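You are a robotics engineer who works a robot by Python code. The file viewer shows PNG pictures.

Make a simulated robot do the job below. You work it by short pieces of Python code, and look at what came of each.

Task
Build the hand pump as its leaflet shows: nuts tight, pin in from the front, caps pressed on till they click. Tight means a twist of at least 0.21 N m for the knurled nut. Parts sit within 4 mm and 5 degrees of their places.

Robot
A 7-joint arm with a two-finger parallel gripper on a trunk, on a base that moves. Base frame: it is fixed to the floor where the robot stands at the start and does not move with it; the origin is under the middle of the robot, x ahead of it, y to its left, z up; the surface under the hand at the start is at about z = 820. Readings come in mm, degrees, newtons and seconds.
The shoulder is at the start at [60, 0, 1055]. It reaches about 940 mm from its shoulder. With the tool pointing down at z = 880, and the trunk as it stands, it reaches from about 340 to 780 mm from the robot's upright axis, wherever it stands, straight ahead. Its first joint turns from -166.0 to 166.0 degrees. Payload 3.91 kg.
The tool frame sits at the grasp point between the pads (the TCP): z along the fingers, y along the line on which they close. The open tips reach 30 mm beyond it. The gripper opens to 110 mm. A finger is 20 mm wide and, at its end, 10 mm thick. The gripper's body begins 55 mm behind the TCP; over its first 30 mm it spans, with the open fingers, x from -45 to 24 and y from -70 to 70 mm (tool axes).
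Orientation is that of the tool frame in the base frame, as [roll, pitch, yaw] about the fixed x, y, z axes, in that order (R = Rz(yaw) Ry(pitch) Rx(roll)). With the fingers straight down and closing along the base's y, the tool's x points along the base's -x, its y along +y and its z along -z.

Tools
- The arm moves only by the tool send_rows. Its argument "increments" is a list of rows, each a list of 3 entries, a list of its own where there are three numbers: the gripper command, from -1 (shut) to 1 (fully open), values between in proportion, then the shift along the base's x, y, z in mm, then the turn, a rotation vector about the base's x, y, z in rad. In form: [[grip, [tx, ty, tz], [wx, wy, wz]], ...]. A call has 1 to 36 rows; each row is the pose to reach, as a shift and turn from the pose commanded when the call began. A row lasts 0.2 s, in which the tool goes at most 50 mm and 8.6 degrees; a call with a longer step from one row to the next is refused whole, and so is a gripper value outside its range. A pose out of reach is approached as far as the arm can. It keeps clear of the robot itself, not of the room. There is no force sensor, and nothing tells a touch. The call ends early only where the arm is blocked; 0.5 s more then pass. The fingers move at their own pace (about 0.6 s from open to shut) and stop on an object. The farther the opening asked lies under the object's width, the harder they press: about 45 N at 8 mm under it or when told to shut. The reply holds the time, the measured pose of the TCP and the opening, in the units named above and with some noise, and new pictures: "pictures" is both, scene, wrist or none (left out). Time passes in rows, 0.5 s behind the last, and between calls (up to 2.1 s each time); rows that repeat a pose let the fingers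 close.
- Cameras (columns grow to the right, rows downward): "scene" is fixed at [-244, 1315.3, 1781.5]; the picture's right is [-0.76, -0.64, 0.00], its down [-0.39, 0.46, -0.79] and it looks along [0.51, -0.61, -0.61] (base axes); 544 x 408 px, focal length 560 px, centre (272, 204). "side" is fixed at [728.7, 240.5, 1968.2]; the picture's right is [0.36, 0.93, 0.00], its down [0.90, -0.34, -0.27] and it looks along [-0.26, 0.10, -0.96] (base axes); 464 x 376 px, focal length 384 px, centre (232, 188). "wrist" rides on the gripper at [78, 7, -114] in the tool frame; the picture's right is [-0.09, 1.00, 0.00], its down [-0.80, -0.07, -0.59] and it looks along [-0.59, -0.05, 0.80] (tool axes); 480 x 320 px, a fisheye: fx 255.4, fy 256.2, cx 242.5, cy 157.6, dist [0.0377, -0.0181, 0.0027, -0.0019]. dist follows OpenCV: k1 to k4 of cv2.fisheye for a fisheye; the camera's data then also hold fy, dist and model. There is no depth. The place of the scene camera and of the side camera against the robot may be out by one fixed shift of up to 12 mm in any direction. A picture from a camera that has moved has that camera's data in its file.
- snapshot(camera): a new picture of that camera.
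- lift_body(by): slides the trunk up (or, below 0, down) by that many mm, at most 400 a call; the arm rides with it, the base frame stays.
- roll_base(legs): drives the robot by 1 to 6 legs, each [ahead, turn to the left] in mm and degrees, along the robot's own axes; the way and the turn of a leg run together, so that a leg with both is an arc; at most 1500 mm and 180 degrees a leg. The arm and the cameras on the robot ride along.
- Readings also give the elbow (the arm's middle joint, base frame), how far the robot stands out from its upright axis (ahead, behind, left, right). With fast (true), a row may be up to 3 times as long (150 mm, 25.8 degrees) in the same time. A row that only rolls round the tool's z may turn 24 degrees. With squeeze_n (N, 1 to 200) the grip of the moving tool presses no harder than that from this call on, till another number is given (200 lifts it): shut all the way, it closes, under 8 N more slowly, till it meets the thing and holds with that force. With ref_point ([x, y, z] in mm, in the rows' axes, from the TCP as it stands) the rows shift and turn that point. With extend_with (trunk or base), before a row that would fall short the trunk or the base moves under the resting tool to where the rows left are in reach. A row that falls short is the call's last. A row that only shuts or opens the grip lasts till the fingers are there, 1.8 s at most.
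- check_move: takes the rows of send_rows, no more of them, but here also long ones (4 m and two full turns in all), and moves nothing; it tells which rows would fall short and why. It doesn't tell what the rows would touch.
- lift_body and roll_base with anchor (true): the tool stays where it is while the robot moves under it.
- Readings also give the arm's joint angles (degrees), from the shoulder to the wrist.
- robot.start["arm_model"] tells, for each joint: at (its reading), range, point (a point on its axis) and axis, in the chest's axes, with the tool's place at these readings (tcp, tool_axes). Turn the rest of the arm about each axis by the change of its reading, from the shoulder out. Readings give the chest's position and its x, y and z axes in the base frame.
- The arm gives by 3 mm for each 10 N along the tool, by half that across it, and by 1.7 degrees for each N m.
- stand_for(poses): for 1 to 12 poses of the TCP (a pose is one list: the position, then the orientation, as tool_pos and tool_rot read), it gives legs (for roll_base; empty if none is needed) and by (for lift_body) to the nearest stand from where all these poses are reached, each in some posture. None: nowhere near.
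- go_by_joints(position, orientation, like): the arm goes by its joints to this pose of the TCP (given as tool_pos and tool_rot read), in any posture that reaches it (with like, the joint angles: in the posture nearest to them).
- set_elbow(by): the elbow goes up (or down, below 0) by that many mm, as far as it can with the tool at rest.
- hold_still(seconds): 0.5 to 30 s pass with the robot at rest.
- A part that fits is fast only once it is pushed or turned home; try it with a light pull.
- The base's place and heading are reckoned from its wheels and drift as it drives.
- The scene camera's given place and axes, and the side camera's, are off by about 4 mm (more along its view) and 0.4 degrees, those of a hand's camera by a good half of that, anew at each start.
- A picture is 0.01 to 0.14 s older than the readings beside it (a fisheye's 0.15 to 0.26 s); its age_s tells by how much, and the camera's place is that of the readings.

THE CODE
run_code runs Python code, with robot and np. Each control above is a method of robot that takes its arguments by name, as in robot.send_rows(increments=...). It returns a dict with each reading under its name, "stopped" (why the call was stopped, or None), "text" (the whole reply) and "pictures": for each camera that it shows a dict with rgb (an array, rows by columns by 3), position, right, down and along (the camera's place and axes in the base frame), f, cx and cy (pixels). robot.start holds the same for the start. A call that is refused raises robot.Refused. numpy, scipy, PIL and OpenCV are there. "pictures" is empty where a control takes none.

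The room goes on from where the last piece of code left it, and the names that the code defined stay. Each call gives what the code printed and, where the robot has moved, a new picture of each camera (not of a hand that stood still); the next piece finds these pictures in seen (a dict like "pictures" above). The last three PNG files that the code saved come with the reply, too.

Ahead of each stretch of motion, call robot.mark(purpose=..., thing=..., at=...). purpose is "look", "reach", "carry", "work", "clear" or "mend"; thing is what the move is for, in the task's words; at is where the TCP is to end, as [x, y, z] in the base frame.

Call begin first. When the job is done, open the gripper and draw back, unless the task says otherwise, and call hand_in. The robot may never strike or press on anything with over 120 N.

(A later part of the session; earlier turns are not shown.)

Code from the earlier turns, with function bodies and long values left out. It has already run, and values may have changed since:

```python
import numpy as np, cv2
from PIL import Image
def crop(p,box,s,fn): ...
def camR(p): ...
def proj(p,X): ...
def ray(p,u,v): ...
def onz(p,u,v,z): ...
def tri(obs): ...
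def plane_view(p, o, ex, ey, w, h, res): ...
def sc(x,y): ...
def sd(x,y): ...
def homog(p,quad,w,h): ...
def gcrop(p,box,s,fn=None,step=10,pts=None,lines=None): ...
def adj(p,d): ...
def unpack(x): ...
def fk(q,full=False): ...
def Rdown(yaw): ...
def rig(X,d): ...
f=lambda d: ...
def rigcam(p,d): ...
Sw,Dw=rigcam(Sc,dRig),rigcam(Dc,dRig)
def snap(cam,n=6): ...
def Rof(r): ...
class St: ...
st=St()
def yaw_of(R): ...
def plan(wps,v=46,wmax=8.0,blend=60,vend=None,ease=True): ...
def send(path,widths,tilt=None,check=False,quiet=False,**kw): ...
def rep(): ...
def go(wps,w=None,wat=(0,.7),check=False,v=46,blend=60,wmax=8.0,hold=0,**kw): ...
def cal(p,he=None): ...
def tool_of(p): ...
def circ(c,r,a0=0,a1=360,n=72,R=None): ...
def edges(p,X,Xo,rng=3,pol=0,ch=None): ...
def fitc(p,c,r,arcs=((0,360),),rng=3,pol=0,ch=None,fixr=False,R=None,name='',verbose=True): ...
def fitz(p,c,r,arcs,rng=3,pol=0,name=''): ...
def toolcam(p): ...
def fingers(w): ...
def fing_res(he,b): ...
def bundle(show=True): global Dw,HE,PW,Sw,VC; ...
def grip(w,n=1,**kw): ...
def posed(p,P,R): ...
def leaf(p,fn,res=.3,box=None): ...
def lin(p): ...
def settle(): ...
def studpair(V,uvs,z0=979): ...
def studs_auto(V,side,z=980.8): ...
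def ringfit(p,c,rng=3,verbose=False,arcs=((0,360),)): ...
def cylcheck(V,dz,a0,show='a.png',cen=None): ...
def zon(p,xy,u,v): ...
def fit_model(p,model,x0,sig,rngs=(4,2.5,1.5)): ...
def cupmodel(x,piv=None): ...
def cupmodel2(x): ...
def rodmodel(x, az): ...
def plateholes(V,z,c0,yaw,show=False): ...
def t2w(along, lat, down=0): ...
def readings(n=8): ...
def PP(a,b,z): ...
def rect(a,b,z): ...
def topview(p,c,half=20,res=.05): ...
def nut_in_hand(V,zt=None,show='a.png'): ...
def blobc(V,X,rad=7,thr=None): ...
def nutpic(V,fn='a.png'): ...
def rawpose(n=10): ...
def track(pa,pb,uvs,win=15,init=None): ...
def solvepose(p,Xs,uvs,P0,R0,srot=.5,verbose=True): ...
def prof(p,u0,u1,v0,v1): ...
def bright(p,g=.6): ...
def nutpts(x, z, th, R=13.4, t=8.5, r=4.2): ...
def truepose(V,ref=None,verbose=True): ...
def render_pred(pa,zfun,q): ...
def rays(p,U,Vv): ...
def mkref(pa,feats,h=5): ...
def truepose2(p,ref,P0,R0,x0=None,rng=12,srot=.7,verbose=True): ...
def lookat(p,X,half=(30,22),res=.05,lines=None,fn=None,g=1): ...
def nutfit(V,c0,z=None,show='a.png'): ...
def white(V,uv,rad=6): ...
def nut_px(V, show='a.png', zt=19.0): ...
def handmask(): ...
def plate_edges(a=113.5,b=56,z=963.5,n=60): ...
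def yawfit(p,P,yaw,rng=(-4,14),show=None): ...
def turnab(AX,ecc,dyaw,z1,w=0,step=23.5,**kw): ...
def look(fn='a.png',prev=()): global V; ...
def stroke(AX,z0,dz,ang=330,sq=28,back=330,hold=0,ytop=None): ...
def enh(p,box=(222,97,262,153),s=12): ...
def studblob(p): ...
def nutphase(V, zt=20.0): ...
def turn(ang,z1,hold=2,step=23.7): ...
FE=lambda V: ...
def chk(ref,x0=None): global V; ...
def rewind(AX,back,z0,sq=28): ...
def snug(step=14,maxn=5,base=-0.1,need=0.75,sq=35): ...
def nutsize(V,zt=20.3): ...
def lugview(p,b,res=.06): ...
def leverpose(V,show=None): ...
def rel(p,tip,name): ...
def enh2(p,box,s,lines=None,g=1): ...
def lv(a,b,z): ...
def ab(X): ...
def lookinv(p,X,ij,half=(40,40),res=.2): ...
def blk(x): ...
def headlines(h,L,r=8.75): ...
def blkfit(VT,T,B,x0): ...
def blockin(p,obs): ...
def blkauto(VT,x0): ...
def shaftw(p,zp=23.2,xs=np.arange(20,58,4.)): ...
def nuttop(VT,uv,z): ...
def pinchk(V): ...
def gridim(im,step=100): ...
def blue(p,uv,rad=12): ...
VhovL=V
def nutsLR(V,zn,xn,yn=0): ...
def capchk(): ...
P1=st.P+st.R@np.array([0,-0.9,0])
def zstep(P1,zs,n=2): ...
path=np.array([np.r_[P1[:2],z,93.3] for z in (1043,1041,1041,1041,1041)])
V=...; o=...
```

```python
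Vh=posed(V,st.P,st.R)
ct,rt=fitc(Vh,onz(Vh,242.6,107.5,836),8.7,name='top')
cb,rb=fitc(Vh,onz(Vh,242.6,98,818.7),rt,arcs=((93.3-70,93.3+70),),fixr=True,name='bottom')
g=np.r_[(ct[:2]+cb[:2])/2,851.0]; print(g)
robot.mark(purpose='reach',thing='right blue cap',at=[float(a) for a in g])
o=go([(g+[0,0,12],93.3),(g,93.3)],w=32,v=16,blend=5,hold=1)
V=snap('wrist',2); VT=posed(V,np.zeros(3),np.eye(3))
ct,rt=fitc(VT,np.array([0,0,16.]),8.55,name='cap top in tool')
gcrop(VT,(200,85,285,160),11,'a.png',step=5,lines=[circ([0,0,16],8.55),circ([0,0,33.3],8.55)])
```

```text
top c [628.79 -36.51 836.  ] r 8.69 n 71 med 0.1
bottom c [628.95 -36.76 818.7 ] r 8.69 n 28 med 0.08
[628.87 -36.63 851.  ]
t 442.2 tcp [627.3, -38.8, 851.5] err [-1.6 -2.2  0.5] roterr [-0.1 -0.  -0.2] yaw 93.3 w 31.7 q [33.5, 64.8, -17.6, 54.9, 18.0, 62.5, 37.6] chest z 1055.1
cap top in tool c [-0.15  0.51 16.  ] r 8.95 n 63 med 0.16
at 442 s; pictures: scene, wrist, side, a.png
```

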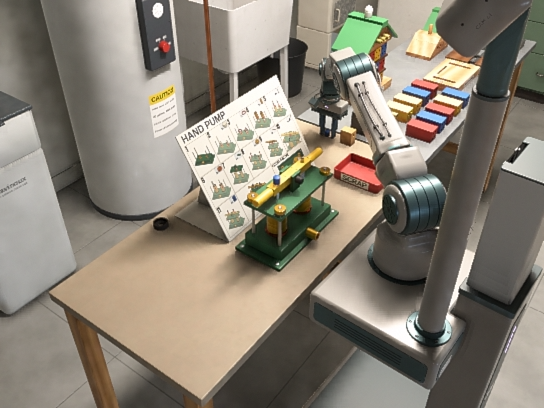

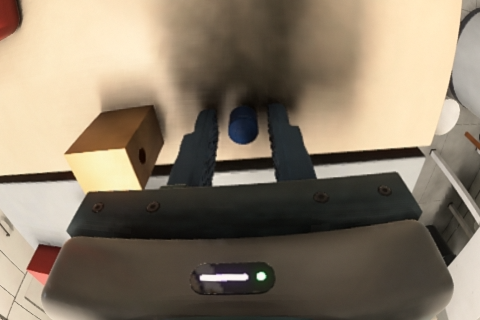

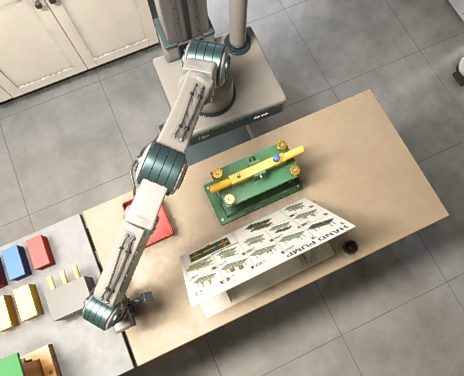

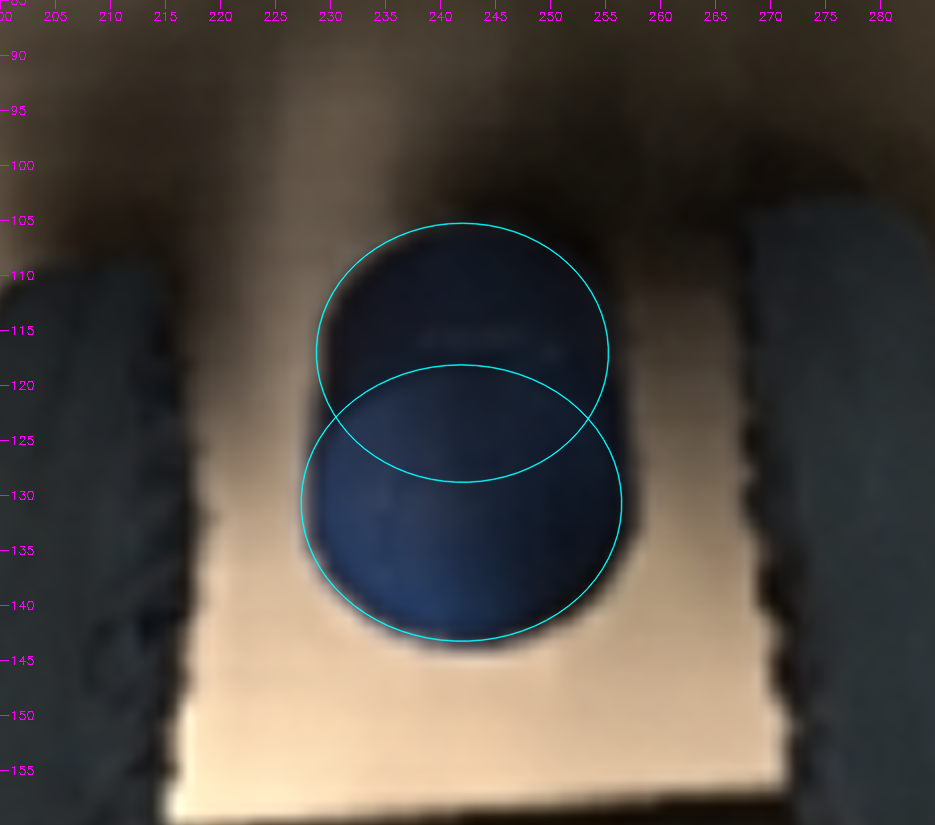

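```python
o=grip(0,3,squeeze_n=45)
w=o['gripper_width']
if 13<w<20:
    robot.mark(purpose='carry',thing='right blue cap',at=[431.3,376.3,1042.0])
    wps=[(np.array([628.5,-36.5,940]),93.3),(np.array([525,80,1020]),93.3),(np.array([445,260,1092]),93.3),(np.array([431.3,376.3,1086]),93.3)]
    o=go(wps,blend=[50,80,70],hold=3)
    V=snap('wrist',4); gcrop(V,(190,40,295,150),9,'a.png',step=5)
```

```text
t 443.8 tcp [627.1, -38.7, 851.0] err [-1.8 -2.1  0. ] roterr [ 0.  -0.1 -0.1] yaw 93.3 w 16.8 q [33.6, 64.7, -17.6, 54.8, 18.0, 62.6, 37.6] chest z 1055.1
t 447.3 tcp [431.4, 374.8, 1086.3] err [ 0.1 -1.5  0.3] roterr [-0.1 -0.1 -0.2] yaw 93.3 w 16.8 q [-5.6, -5.6, -11.2, 126.1, -1.3, 59.3, 82.5] chest z 1055.5
at 447 s; pictures: scene, wrist, side, a.png
```

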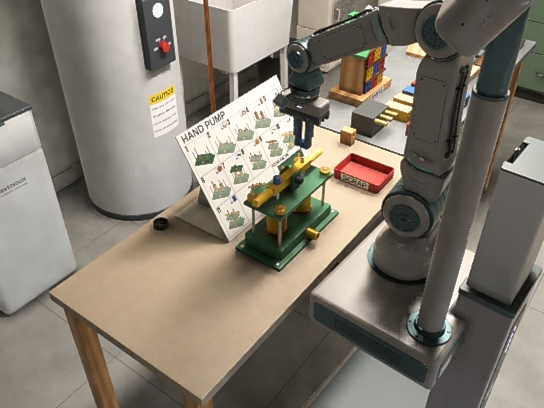

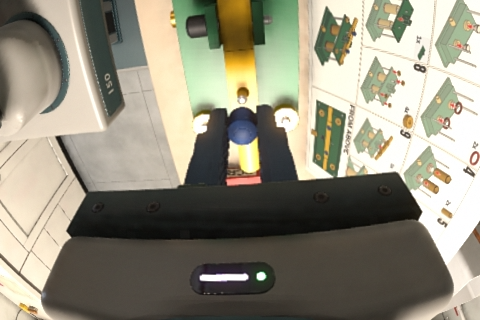

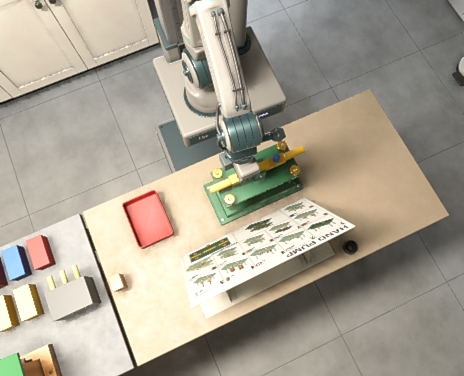

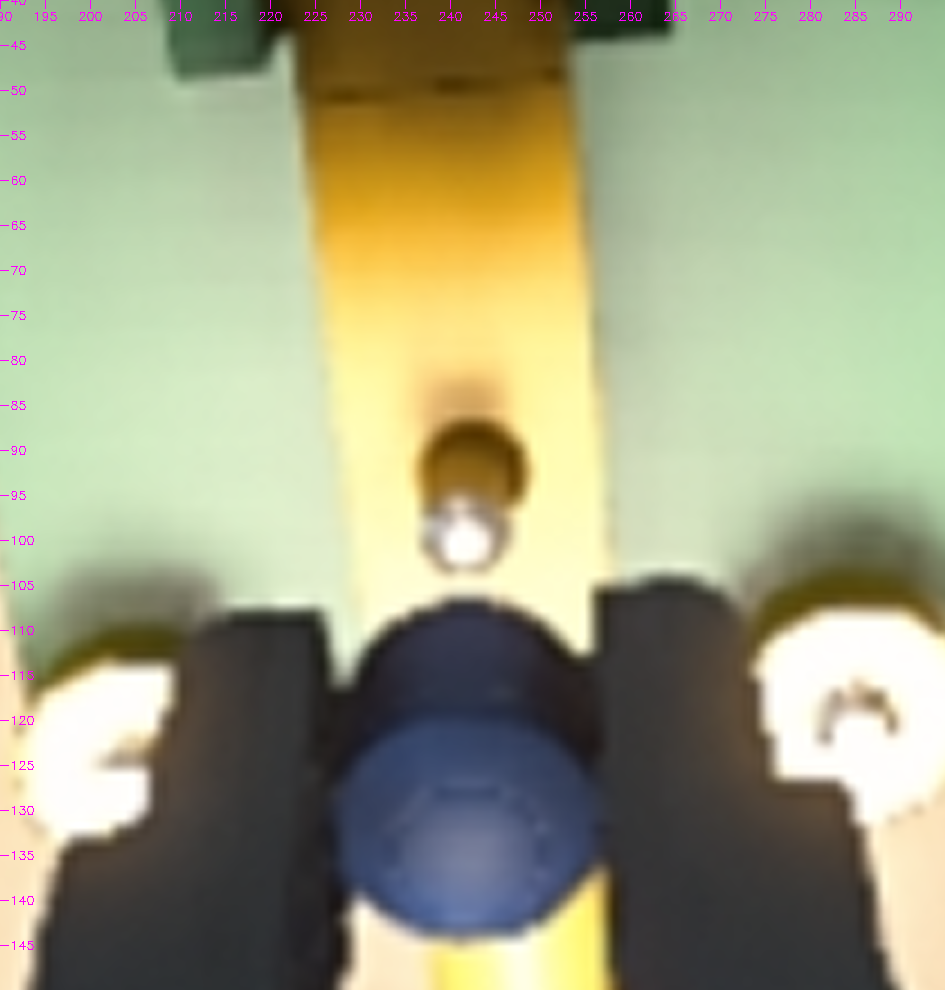

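```python
VT=posed(V,np.zeros(3),np.eye(3))
ct,rt=fitc(VT,onz(VT,241.8,131.7,15.5),8.55,arcs=((-50,50),(140,220)),name='cap top')
cb,rb=fitc(VT,onz(VT,241.5,118.5,32.8),rt,arcs=((-50,50),),fixr=True,name='cap bottom')
print('R tip',onz(VT,241.7,99.9,64).round(2),'hole',onz(VT,242.5,92.5,78).round(2))
VTL=posed(VhovL,np.zeros(3),np.eye(3)); print('L tip',onz(VTL,244.4,95.2,64).round(2),'hole',onz(VTL,245.7,89.4,78).round(2))
gcrop(V,(226,80,260,110),28,'a.png',step=2)
gcrop(V,(165,0,310,70),7,'b.png',step=10)
S=snap('scene',12); lookat(S,np.array([431,376,1030.]),half=(45,55),res=.12,fn='c.png')
VhovR=posed(V,st.P,st.R)
```

```text
cap top c [-0.63 -0.09 15.5 ] r 8.6 n 37 med 0.15
cap bottom c [-0.67 -0.08 32.8 ] r 8.6 n 21 med 0.09
R tip [-1.29 -0.43 64.  ] hole [-1.04  0.18 78.  ]
L tip [ 2.35  1.91 64.  ] hole [ 1.39  2.93 78.  ]
at 447 s; pictures: a.png, b.png, c.png
```

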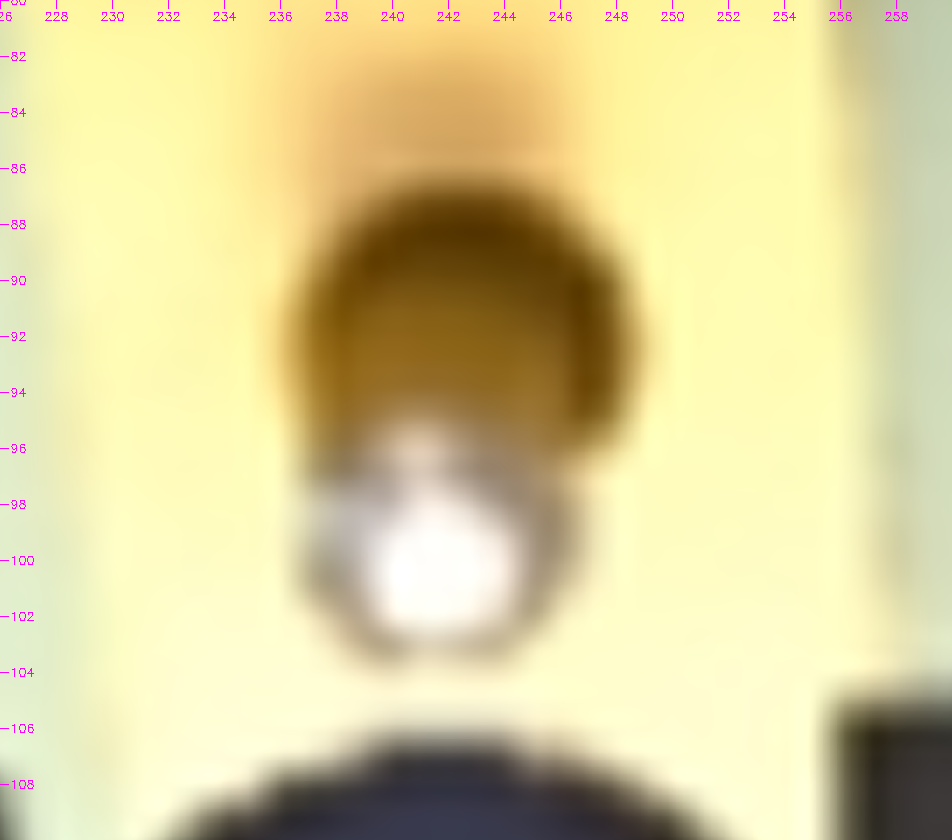

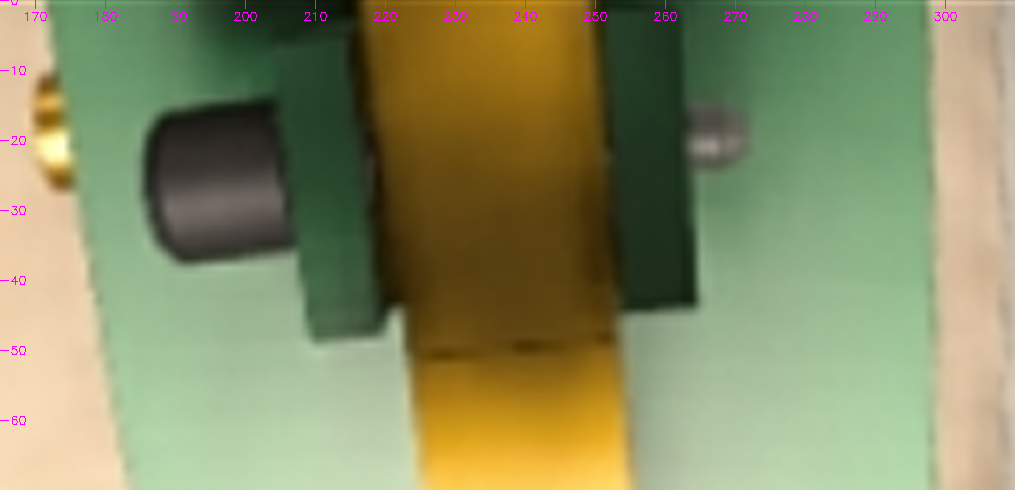

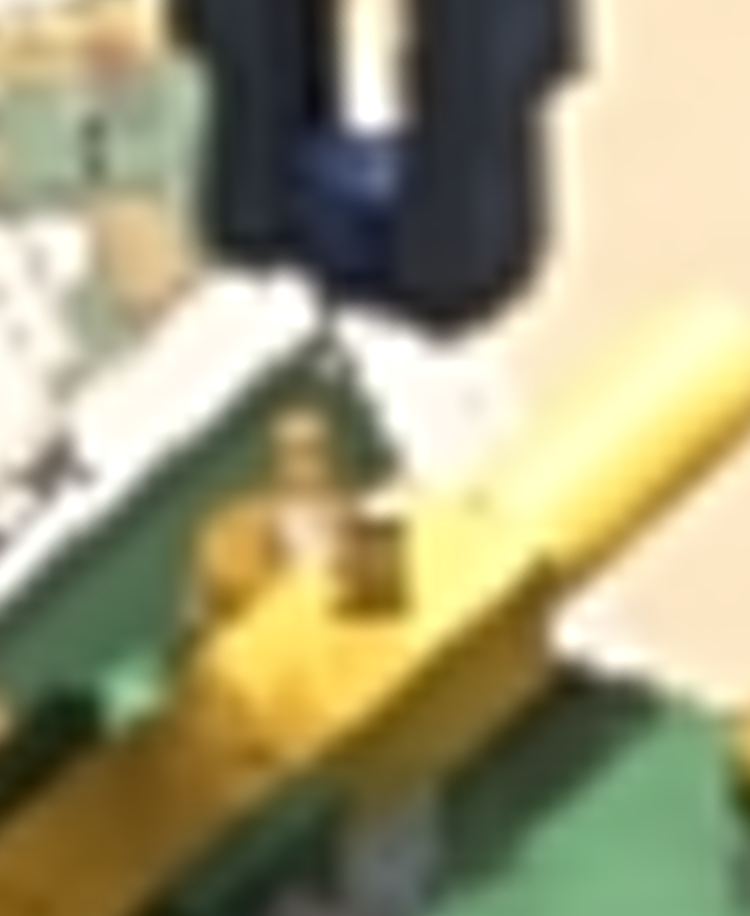

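```python
refR=mkref(VhovR,[((209.5,48),1010.5),((219.5,47),1010.5),((264.5,43.5),1010.5),((268,20),997),((188,35),997),((189,17),997),((253,48.5),1007)],h=4)
d=np.array([-1.0,-0.3,26.0]); tgt=st.P+st.R@d
o=go([(st.P+st.R@np.array([-0.9,-0.3,12.0]),93.3),(tgt,93.3)],v=14,blend=5,hold=2)
V=snap('wrist',4); x=truepose2(V,refR,st.P,st.R,srot=.15)
gcrop(V,(165,10,325,150),6.5,'a.png',step=10)
S=snap('scene',12); lookat(S,np.array([431,376,1025.]),half=(35,40),res=.09,fn='c.png')
```

```text
t 448.5 tcp [430.2, 373.7, 1060.4] err [-0.9 -1.6  0.4] roterr [-0.1 -0.1 -0.2] yaw 93.3 w 16.8 q [-5.3, -3.6, -11.5, 128.8, -1.0, 54.6, 81.7] chest z 1055.5
true-cmd [-0.24 -0.29  0.18] rot [-0.01  0.01  0.07] true [ 430.82  375.   1060.18] res [0.2 0.  0.1 0.2 0.1 7.4]
at 449 s; pictures: scene, wrist, side, a.png, c.png
```

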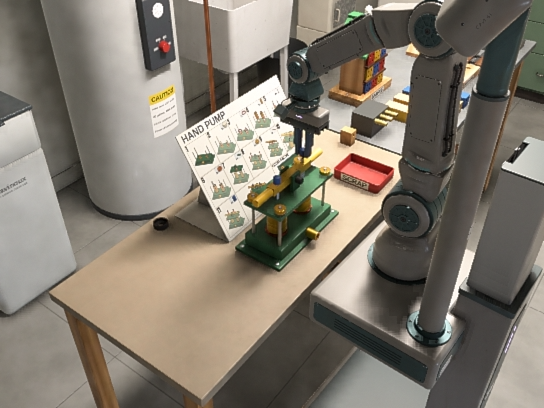

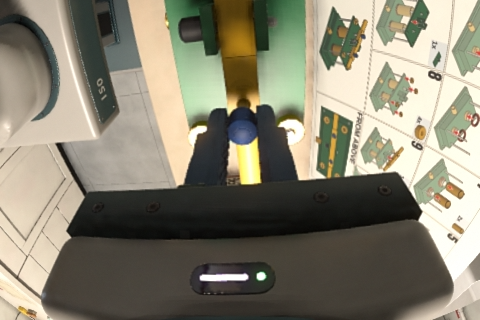

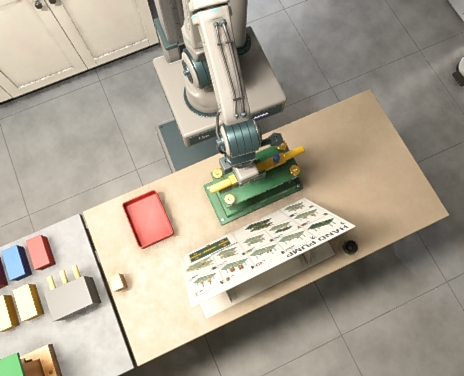

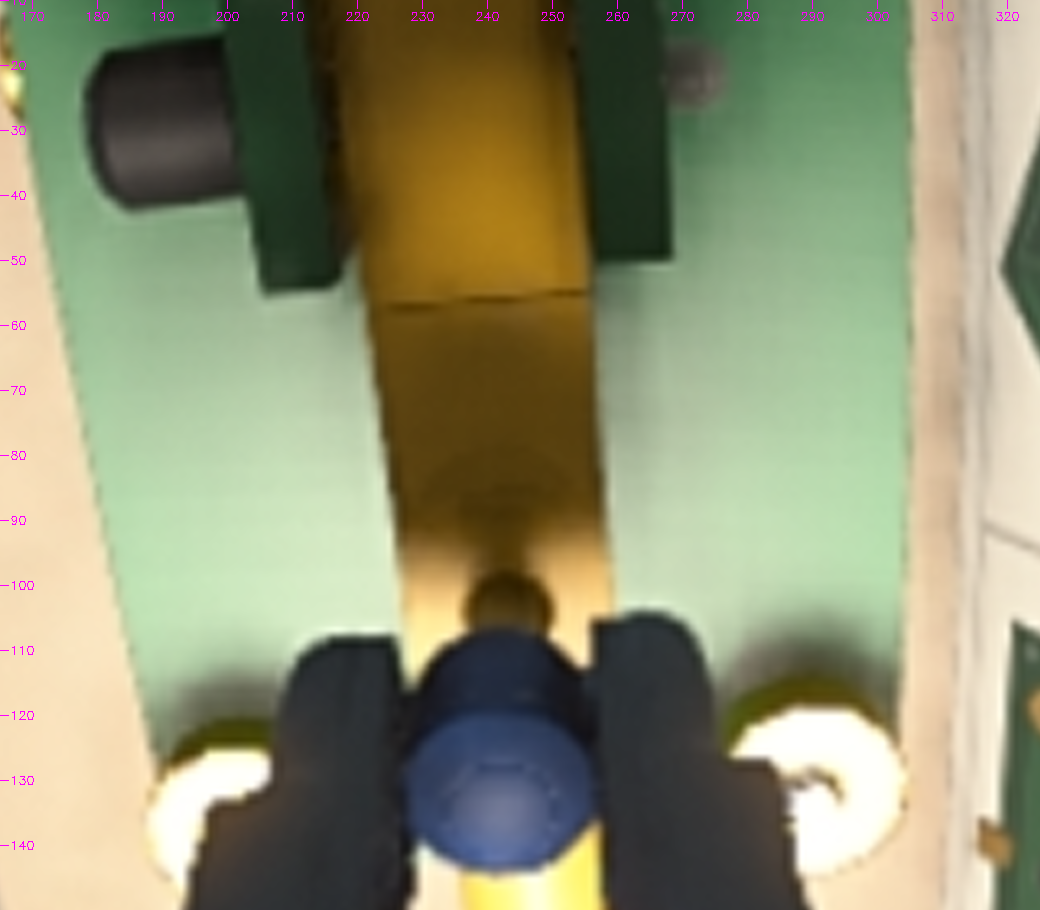

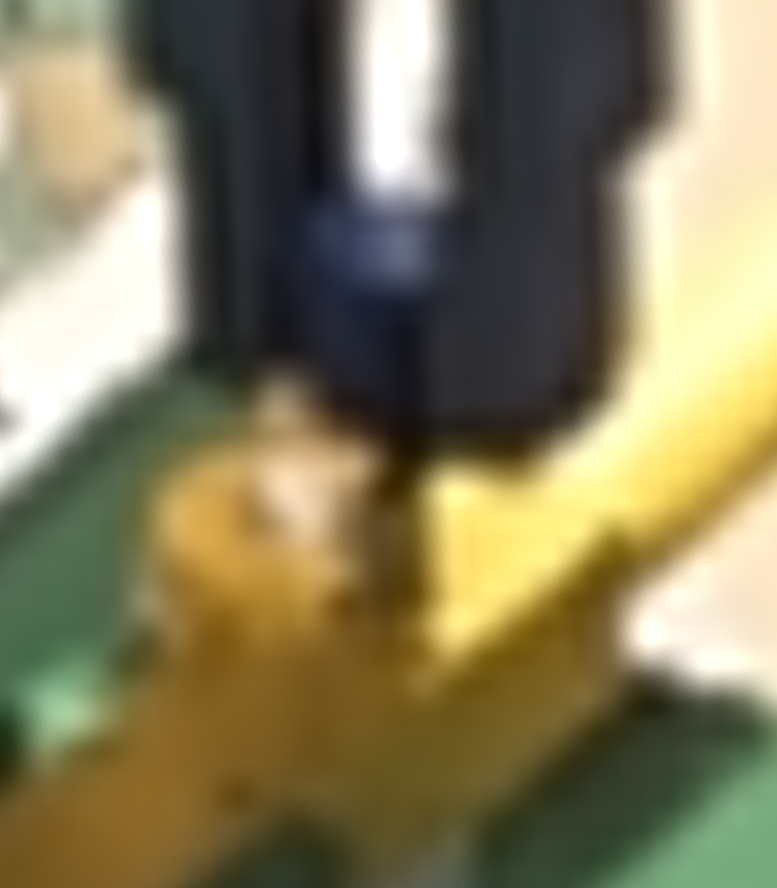

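```python
robot.mark(purpose='work',thing='right blue cap',at=[431.2,375.7,1041.0])
P1=st.P+[0.1,0.5,0]
o=zstep(P1,[1057,1054,1051])
def capchkR():
    V=snap('wrist',3); x=truepose2(V,refR,st.P,st.R,srot=.2,x0=[0,0,max(0,1042-st.P[2]),0,0,0]); VT=posed(V,np.zeros(3),np.eye(3))
    ct,rt=fitc(VT,onz(VT,241.8,131.7,15.5),8.55,arcs=((-50,50),(140,220)),name='cap top')
    gcrop(VT,(170,10,300,150),7,'a.png',step=10)
    S=snap('scene',12); lookat(S,np.array([431,376,1020.]),half=(35,40),res=.09,fn='c.png')
    return V
V=capchkR()
```

```text
t 449.6 tcp [430.5, 373.4, 1051.5] err [-0.7 -2.4  0.5] roterr [-0.1 -0.1 -0.2] yaw 93.3 w 16.8 q [-5.3, -2.8, -11.5, 129.8, -0.8, 52.8, 81.6] chest z 1056.3
true-cmd [ 0.08 -0.87 -0.17] rot [-0.    0.01  0.04] true [ 431.24  374.91 1050.83] res [0.1 0.4 0.2 0.  0.  8. ]
cap top c [-0.57 -0.08 15.5 ] r 8.63 n 37 med 0.13
at 450 s; pictures: scene, wrist, side, a.png, c.png
```

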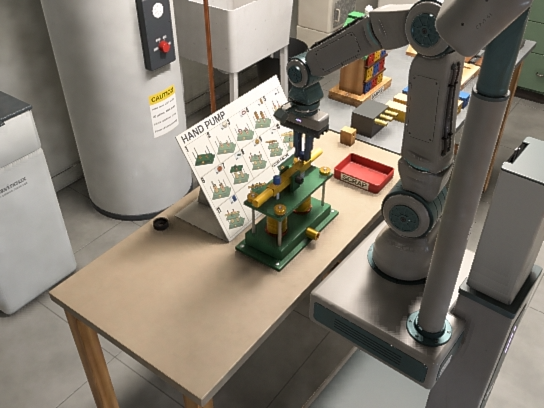

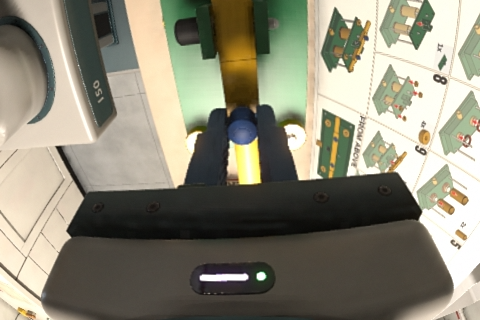

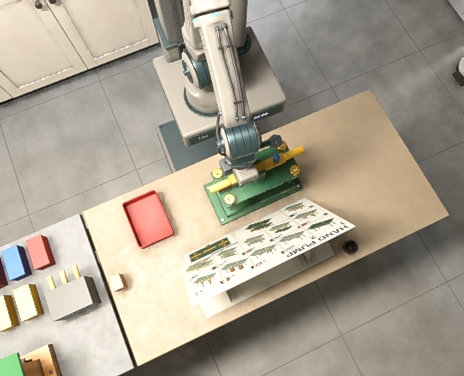

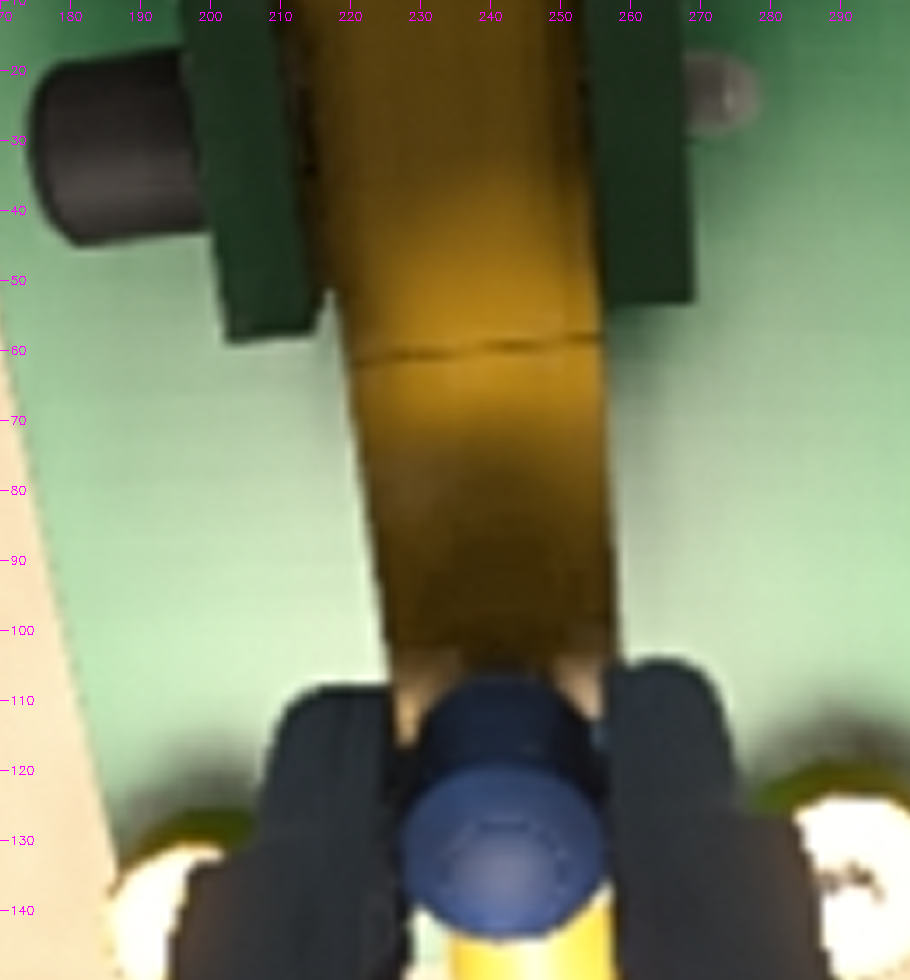

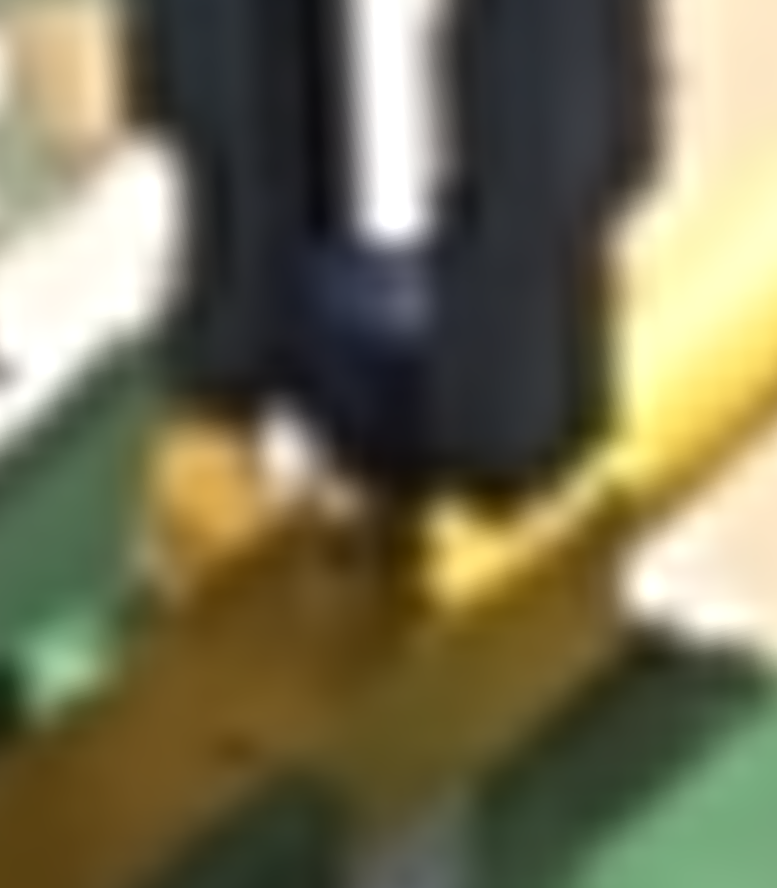

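```python
P1=st.P+[0,0.3,0]
o=zstep(P1,[1046,1042,1038,1034,1030.5])
V=capchkR(); Vr1=V
```

```text
t 451.1 tcp [431.7, 373.5, 1041.3] err [ 0.5 -2.6 10.8] roterr [-0.1 -0.3 -0.2] yaw 93.3 w 16.8 q [-5.2, -1.7, -11.5, 130.7, -0.5, 50.8, 81.3] chest z 1055.4
true-cmd [-0.31 -1.13  9.99] rot [ 0.01 -0.02 -0.01] true [ 430.85  374.96 1040.49] res [0.1 0.3 0.1 0.3 0.2 7.7]
cap top c [-0.53 -0.05 15.5 ] r 8.62 n 37 med 0.15
at 451 s; pictures: scene, wrist, side, a.png, c.png
```

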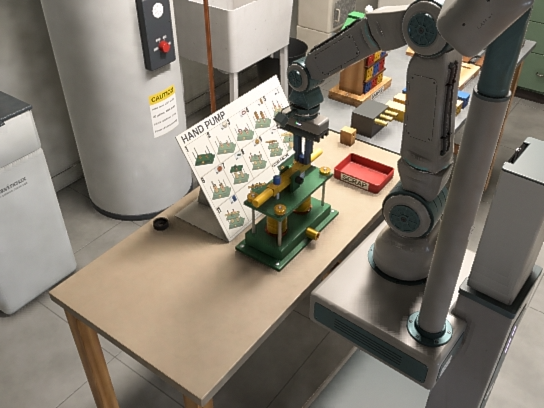

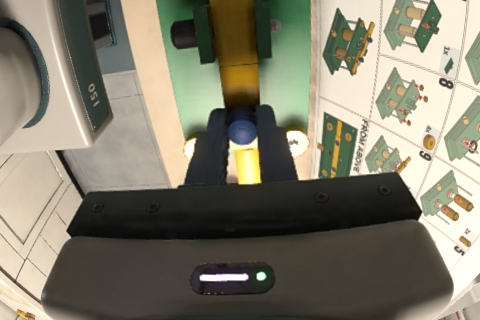

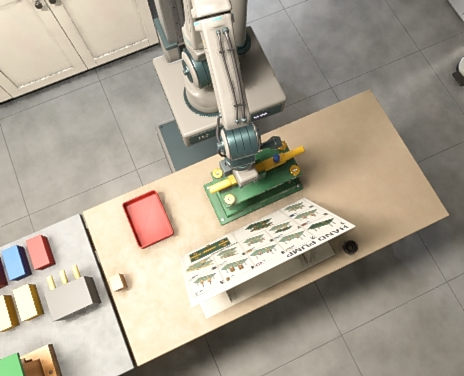

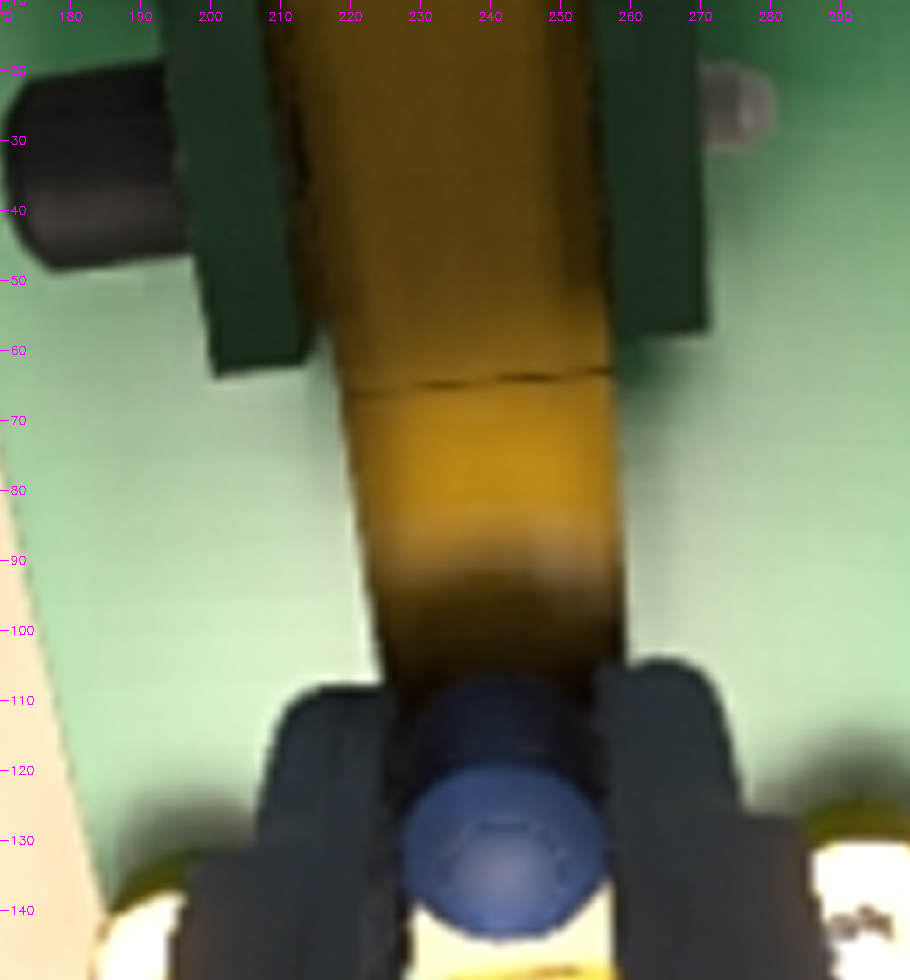

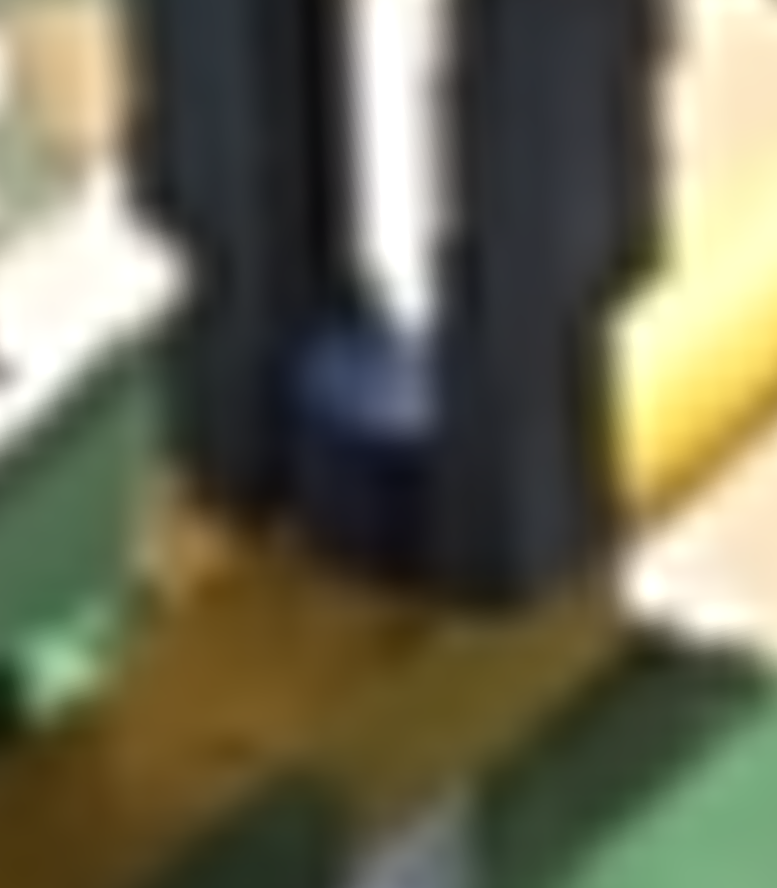

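```python
o=zstep(P1,[1036,1041,1044,1046.5])
V=capchkR(); Vr2=V
```

```text
t 452.4 tcp [431.2, 374.2, 1042.7] err [ 0.  -1.9 -3.8] roterr [-0.3 -0.  -0.1] yaw 93.3 w 16.8 q [-5.2, -2.3, -11.4, 130.5, -0.9, 51.6, 81.7] chest z 1056.0
true-cmd [-0.46 -1.02 -3.43] rot [ 0.02 -0.03 -0.04] true [ 430.7   375.07 1043.07] res [0.5 0.3 0.1 0.4 0.1 7.2]
cap top c [-0.53 -0.07 15.5 ] r 8.61 n 37 med 0.13
at 452 s; pictures: scene, wrist, side, a.png, c.png
```

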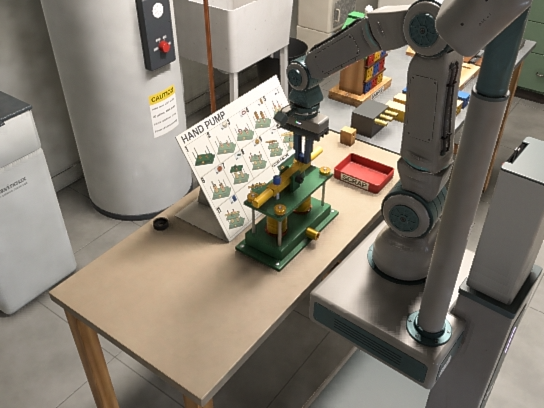

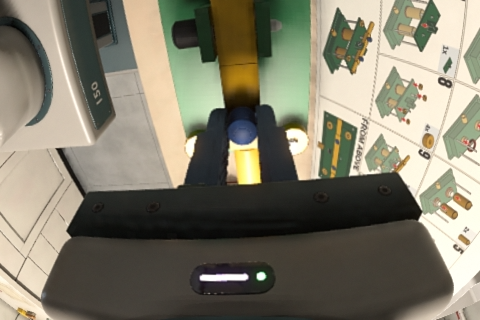

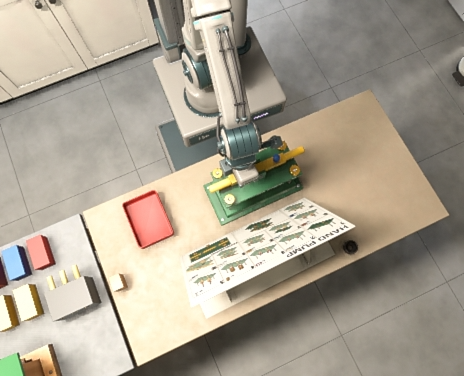

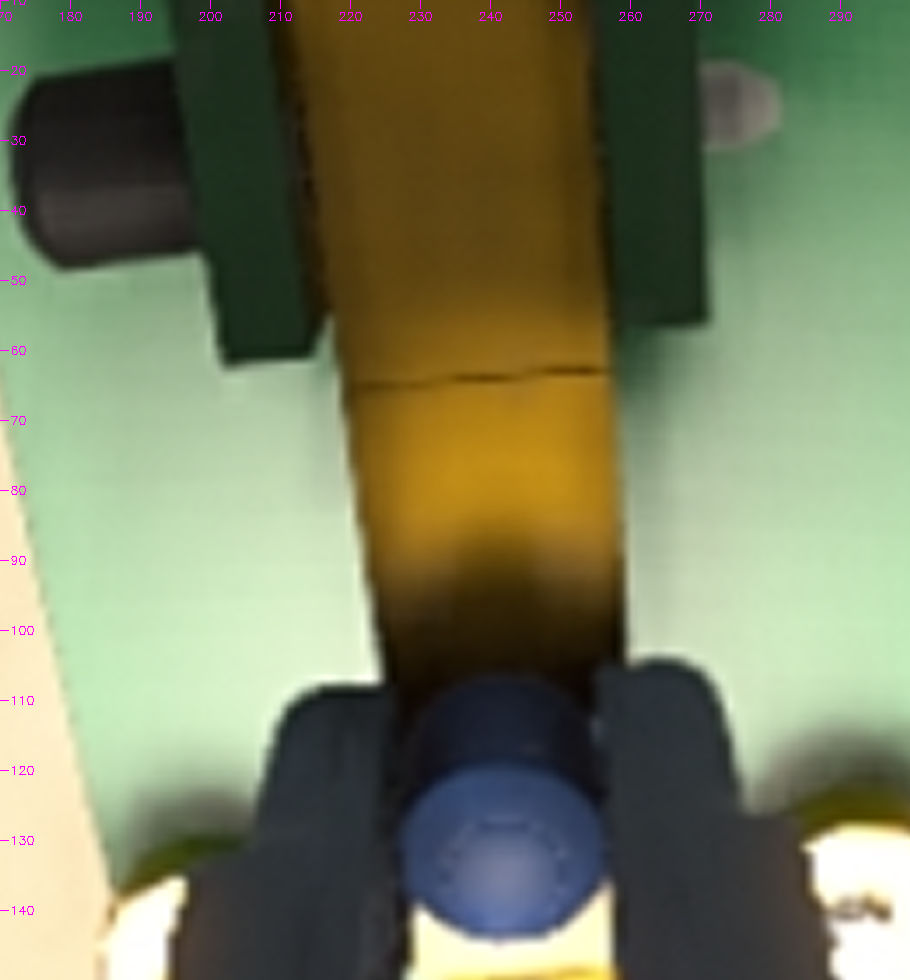

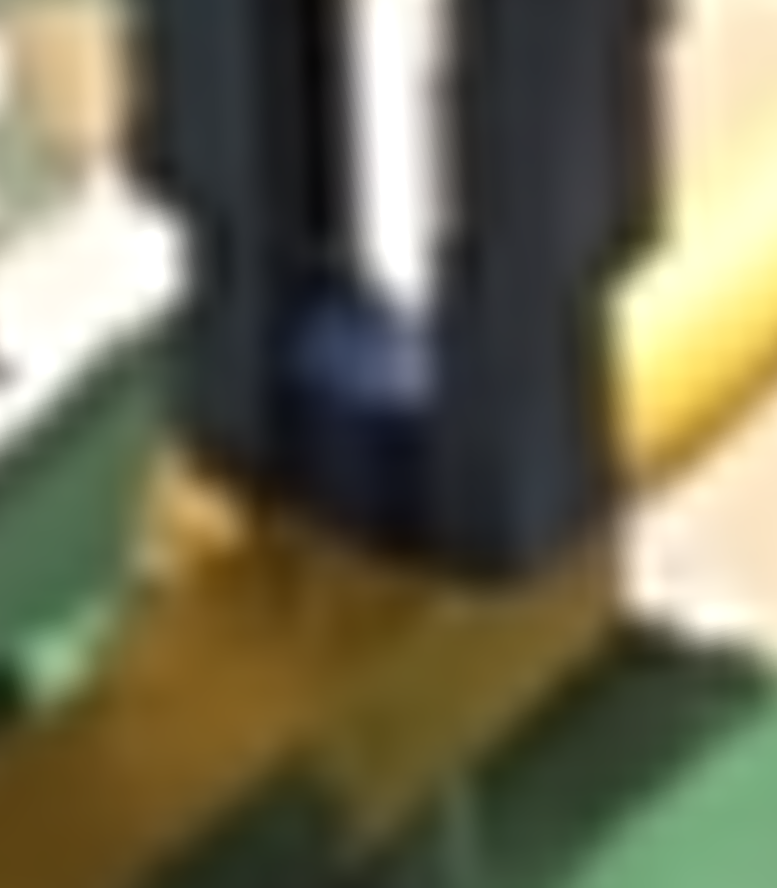

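```python
fin=np.array([385.0,385.0,1165.0])
robot.mark(purpose='clear',thing='right blue cap',at=[float(a) for a in fin])
path=np.array([np.r_[P1[:2],z,93.3] for z in (1042,1039.8,1039.8,1039.8,1039.8)])
o=send(path,[0,0,40,40,40],quiet=True)
print(o['gripper_width'])
if o['gripper_width']>30:
    o=go([(np.r_[P1[:2],1095],93.3),(fin,93.3)],w=100,wat=(0.35,1),blend=25,hold=2)
    V=snap('wrist',4); gcrop(V,(150,0,380,160),4.5,'a.png',step=0)
    S=snap('scene',16); lookat(S,np.array([427,430,925.]),half=(170,150),res=.3,fn='b.png')
    D=snap('side',12); lookat(D,np.array([427,430,950.]),half=(190,130),res=.35,fn='c.png')
```

```text
39.8
t 455.2 tcp [383.7, 382.6, 1163.8] err [-1.3 -2.4 -1.2] roterr [-0.2 -0.2 -0.1] yaw 93.3 w 99.9 q [-5.3, -17.0, -8.5, 122.9, -2.7, 73.7, 85.2] chest z 1056.0
at 455 s; pictures: scene, wrist, side, a.png, b.png, c.png
```

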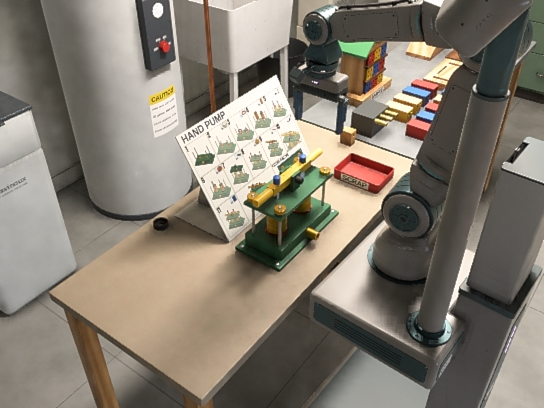

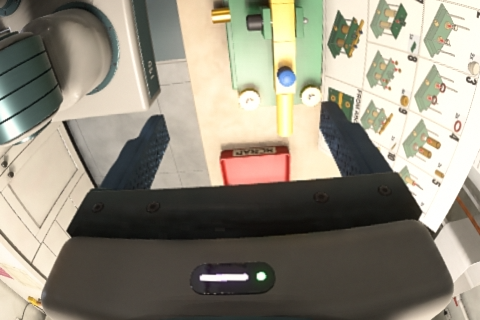

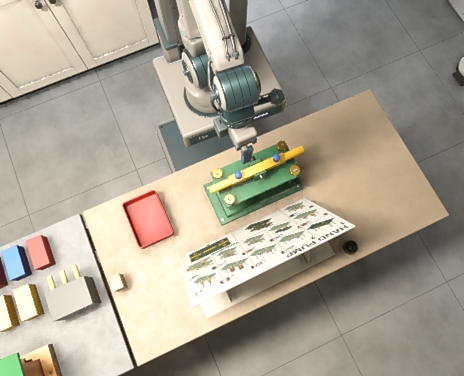

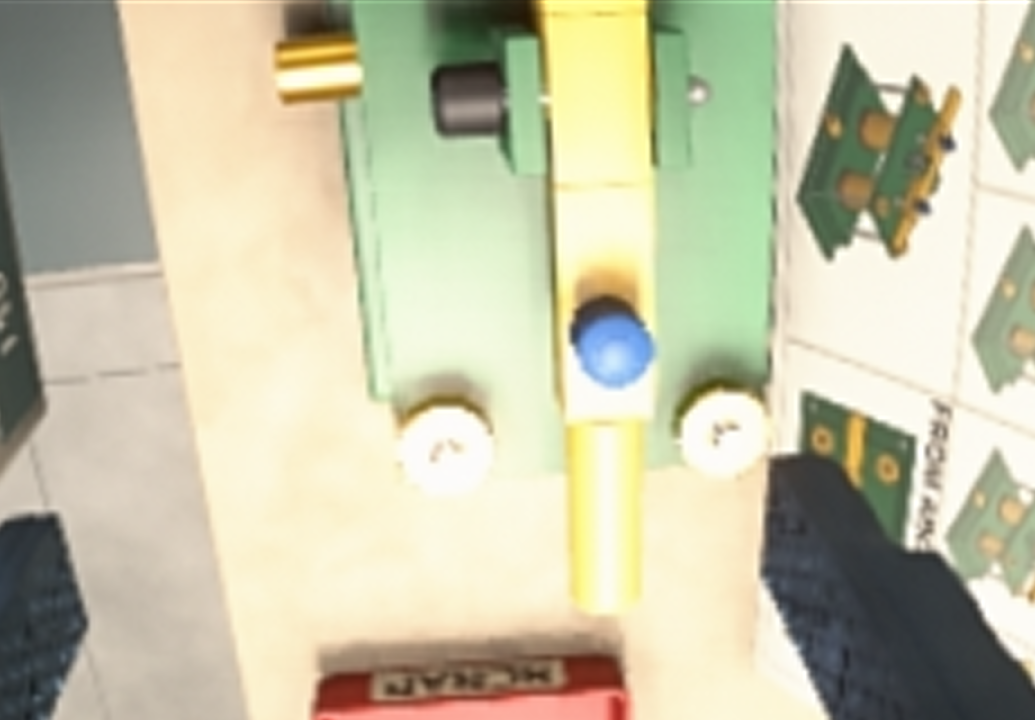

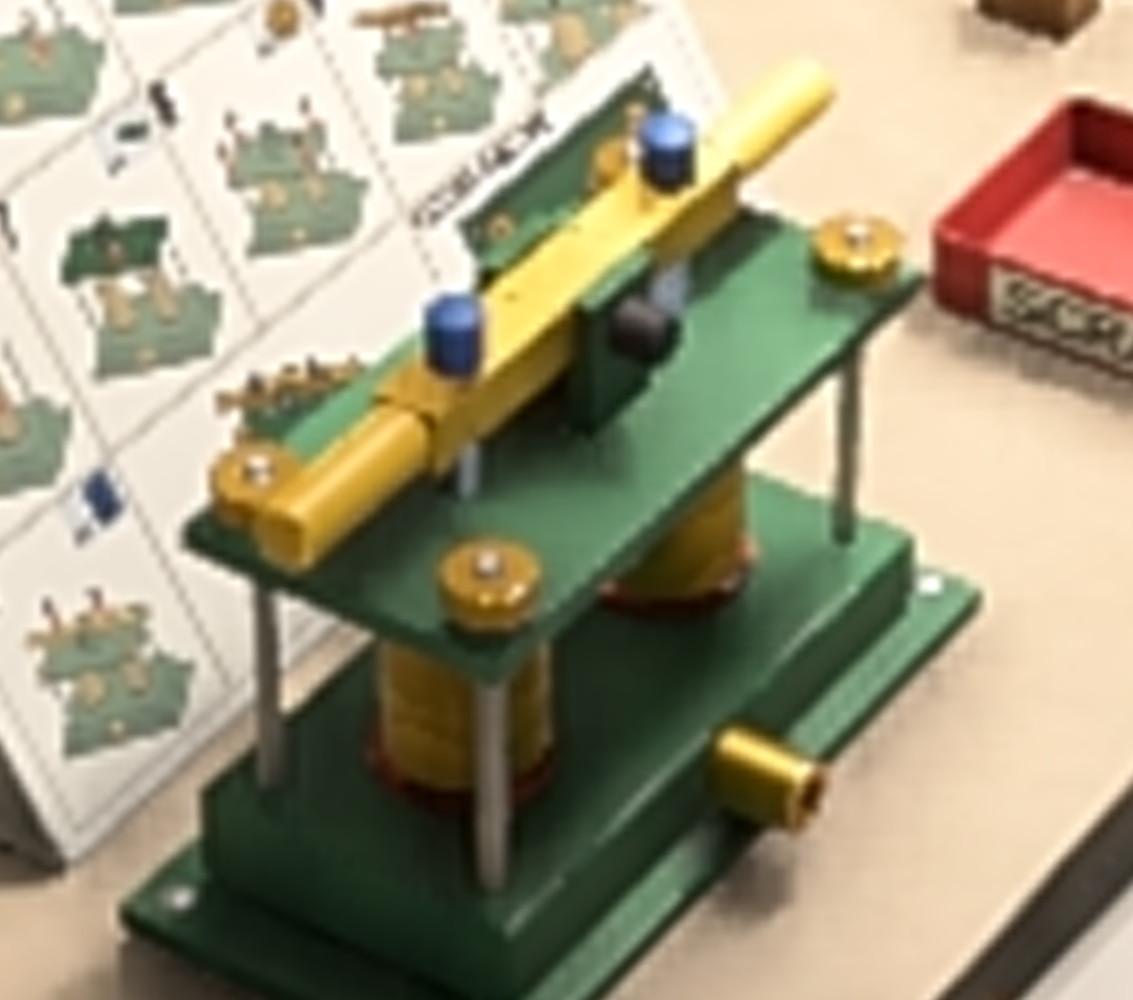

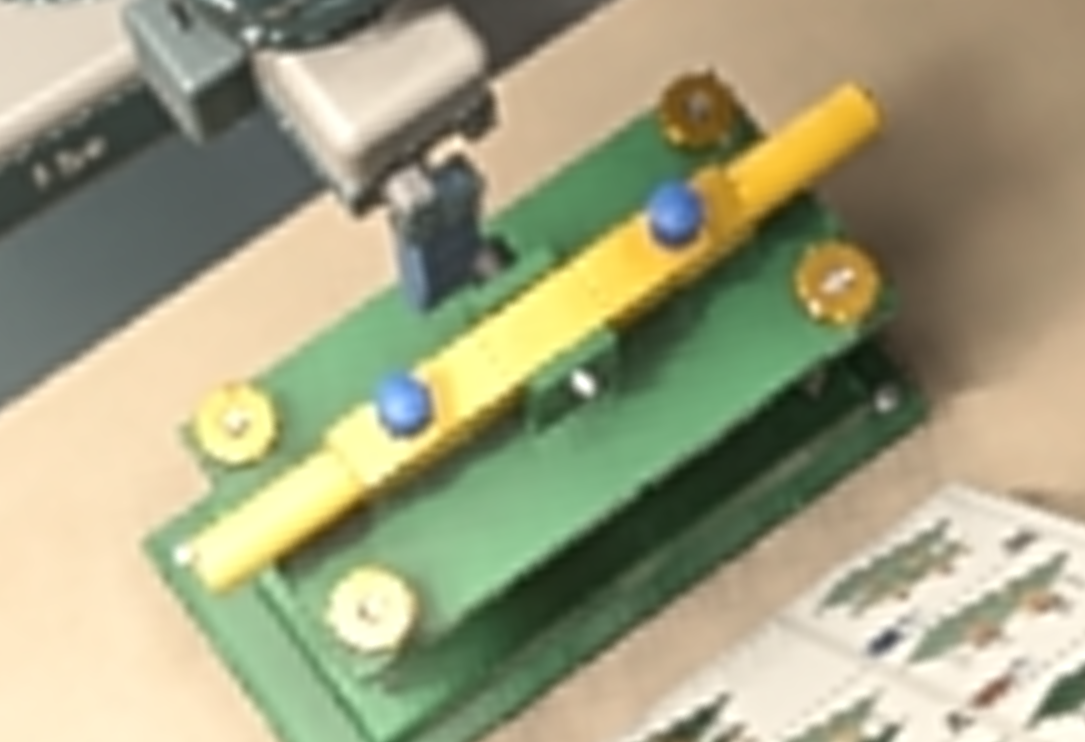

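```python
V=snap('wrist',8); Vf=posed(V,st.P,st.R)
gcrop(V,(238,0,318,45),14,'a.png',step=5)
im=gcrop(V,(320,0,375,65),14,None,step=0); Image.fromarray(np.rot90(im,1)).save('b.png')
for nm,uvS,uvD in (('L',(276,179),(276,158)),('R',(303,158),(238,176))):
    a=blue(S,uvS,5); b=blue(D,uvD,5); X,r=tri([(S,*a),(D,*b)]); print('cap',nm,X.round(1),r)
S0=robot.start['pictures']
for cam,P in (('scene',S),('side',D)):
    if cam in S0: print(cam,'start picture kept')
Image.fromarray(np.hstack([Dw['rgb'],D['rgb']])).resize((1392,564)).save('c.png')
```

```text
cap L [ 423.7  484.9 1022.5] [array([ 0.6, -0. ]), array([0.4, 0.2])]
cap R [ 431.7  373.1 1024.9] [array([ 0.4, -0.1]), array([0.3, 0.2])]
scene start picture kept
side start picture kept
at 455 s; pictures: a.png, b.png, c.png
```

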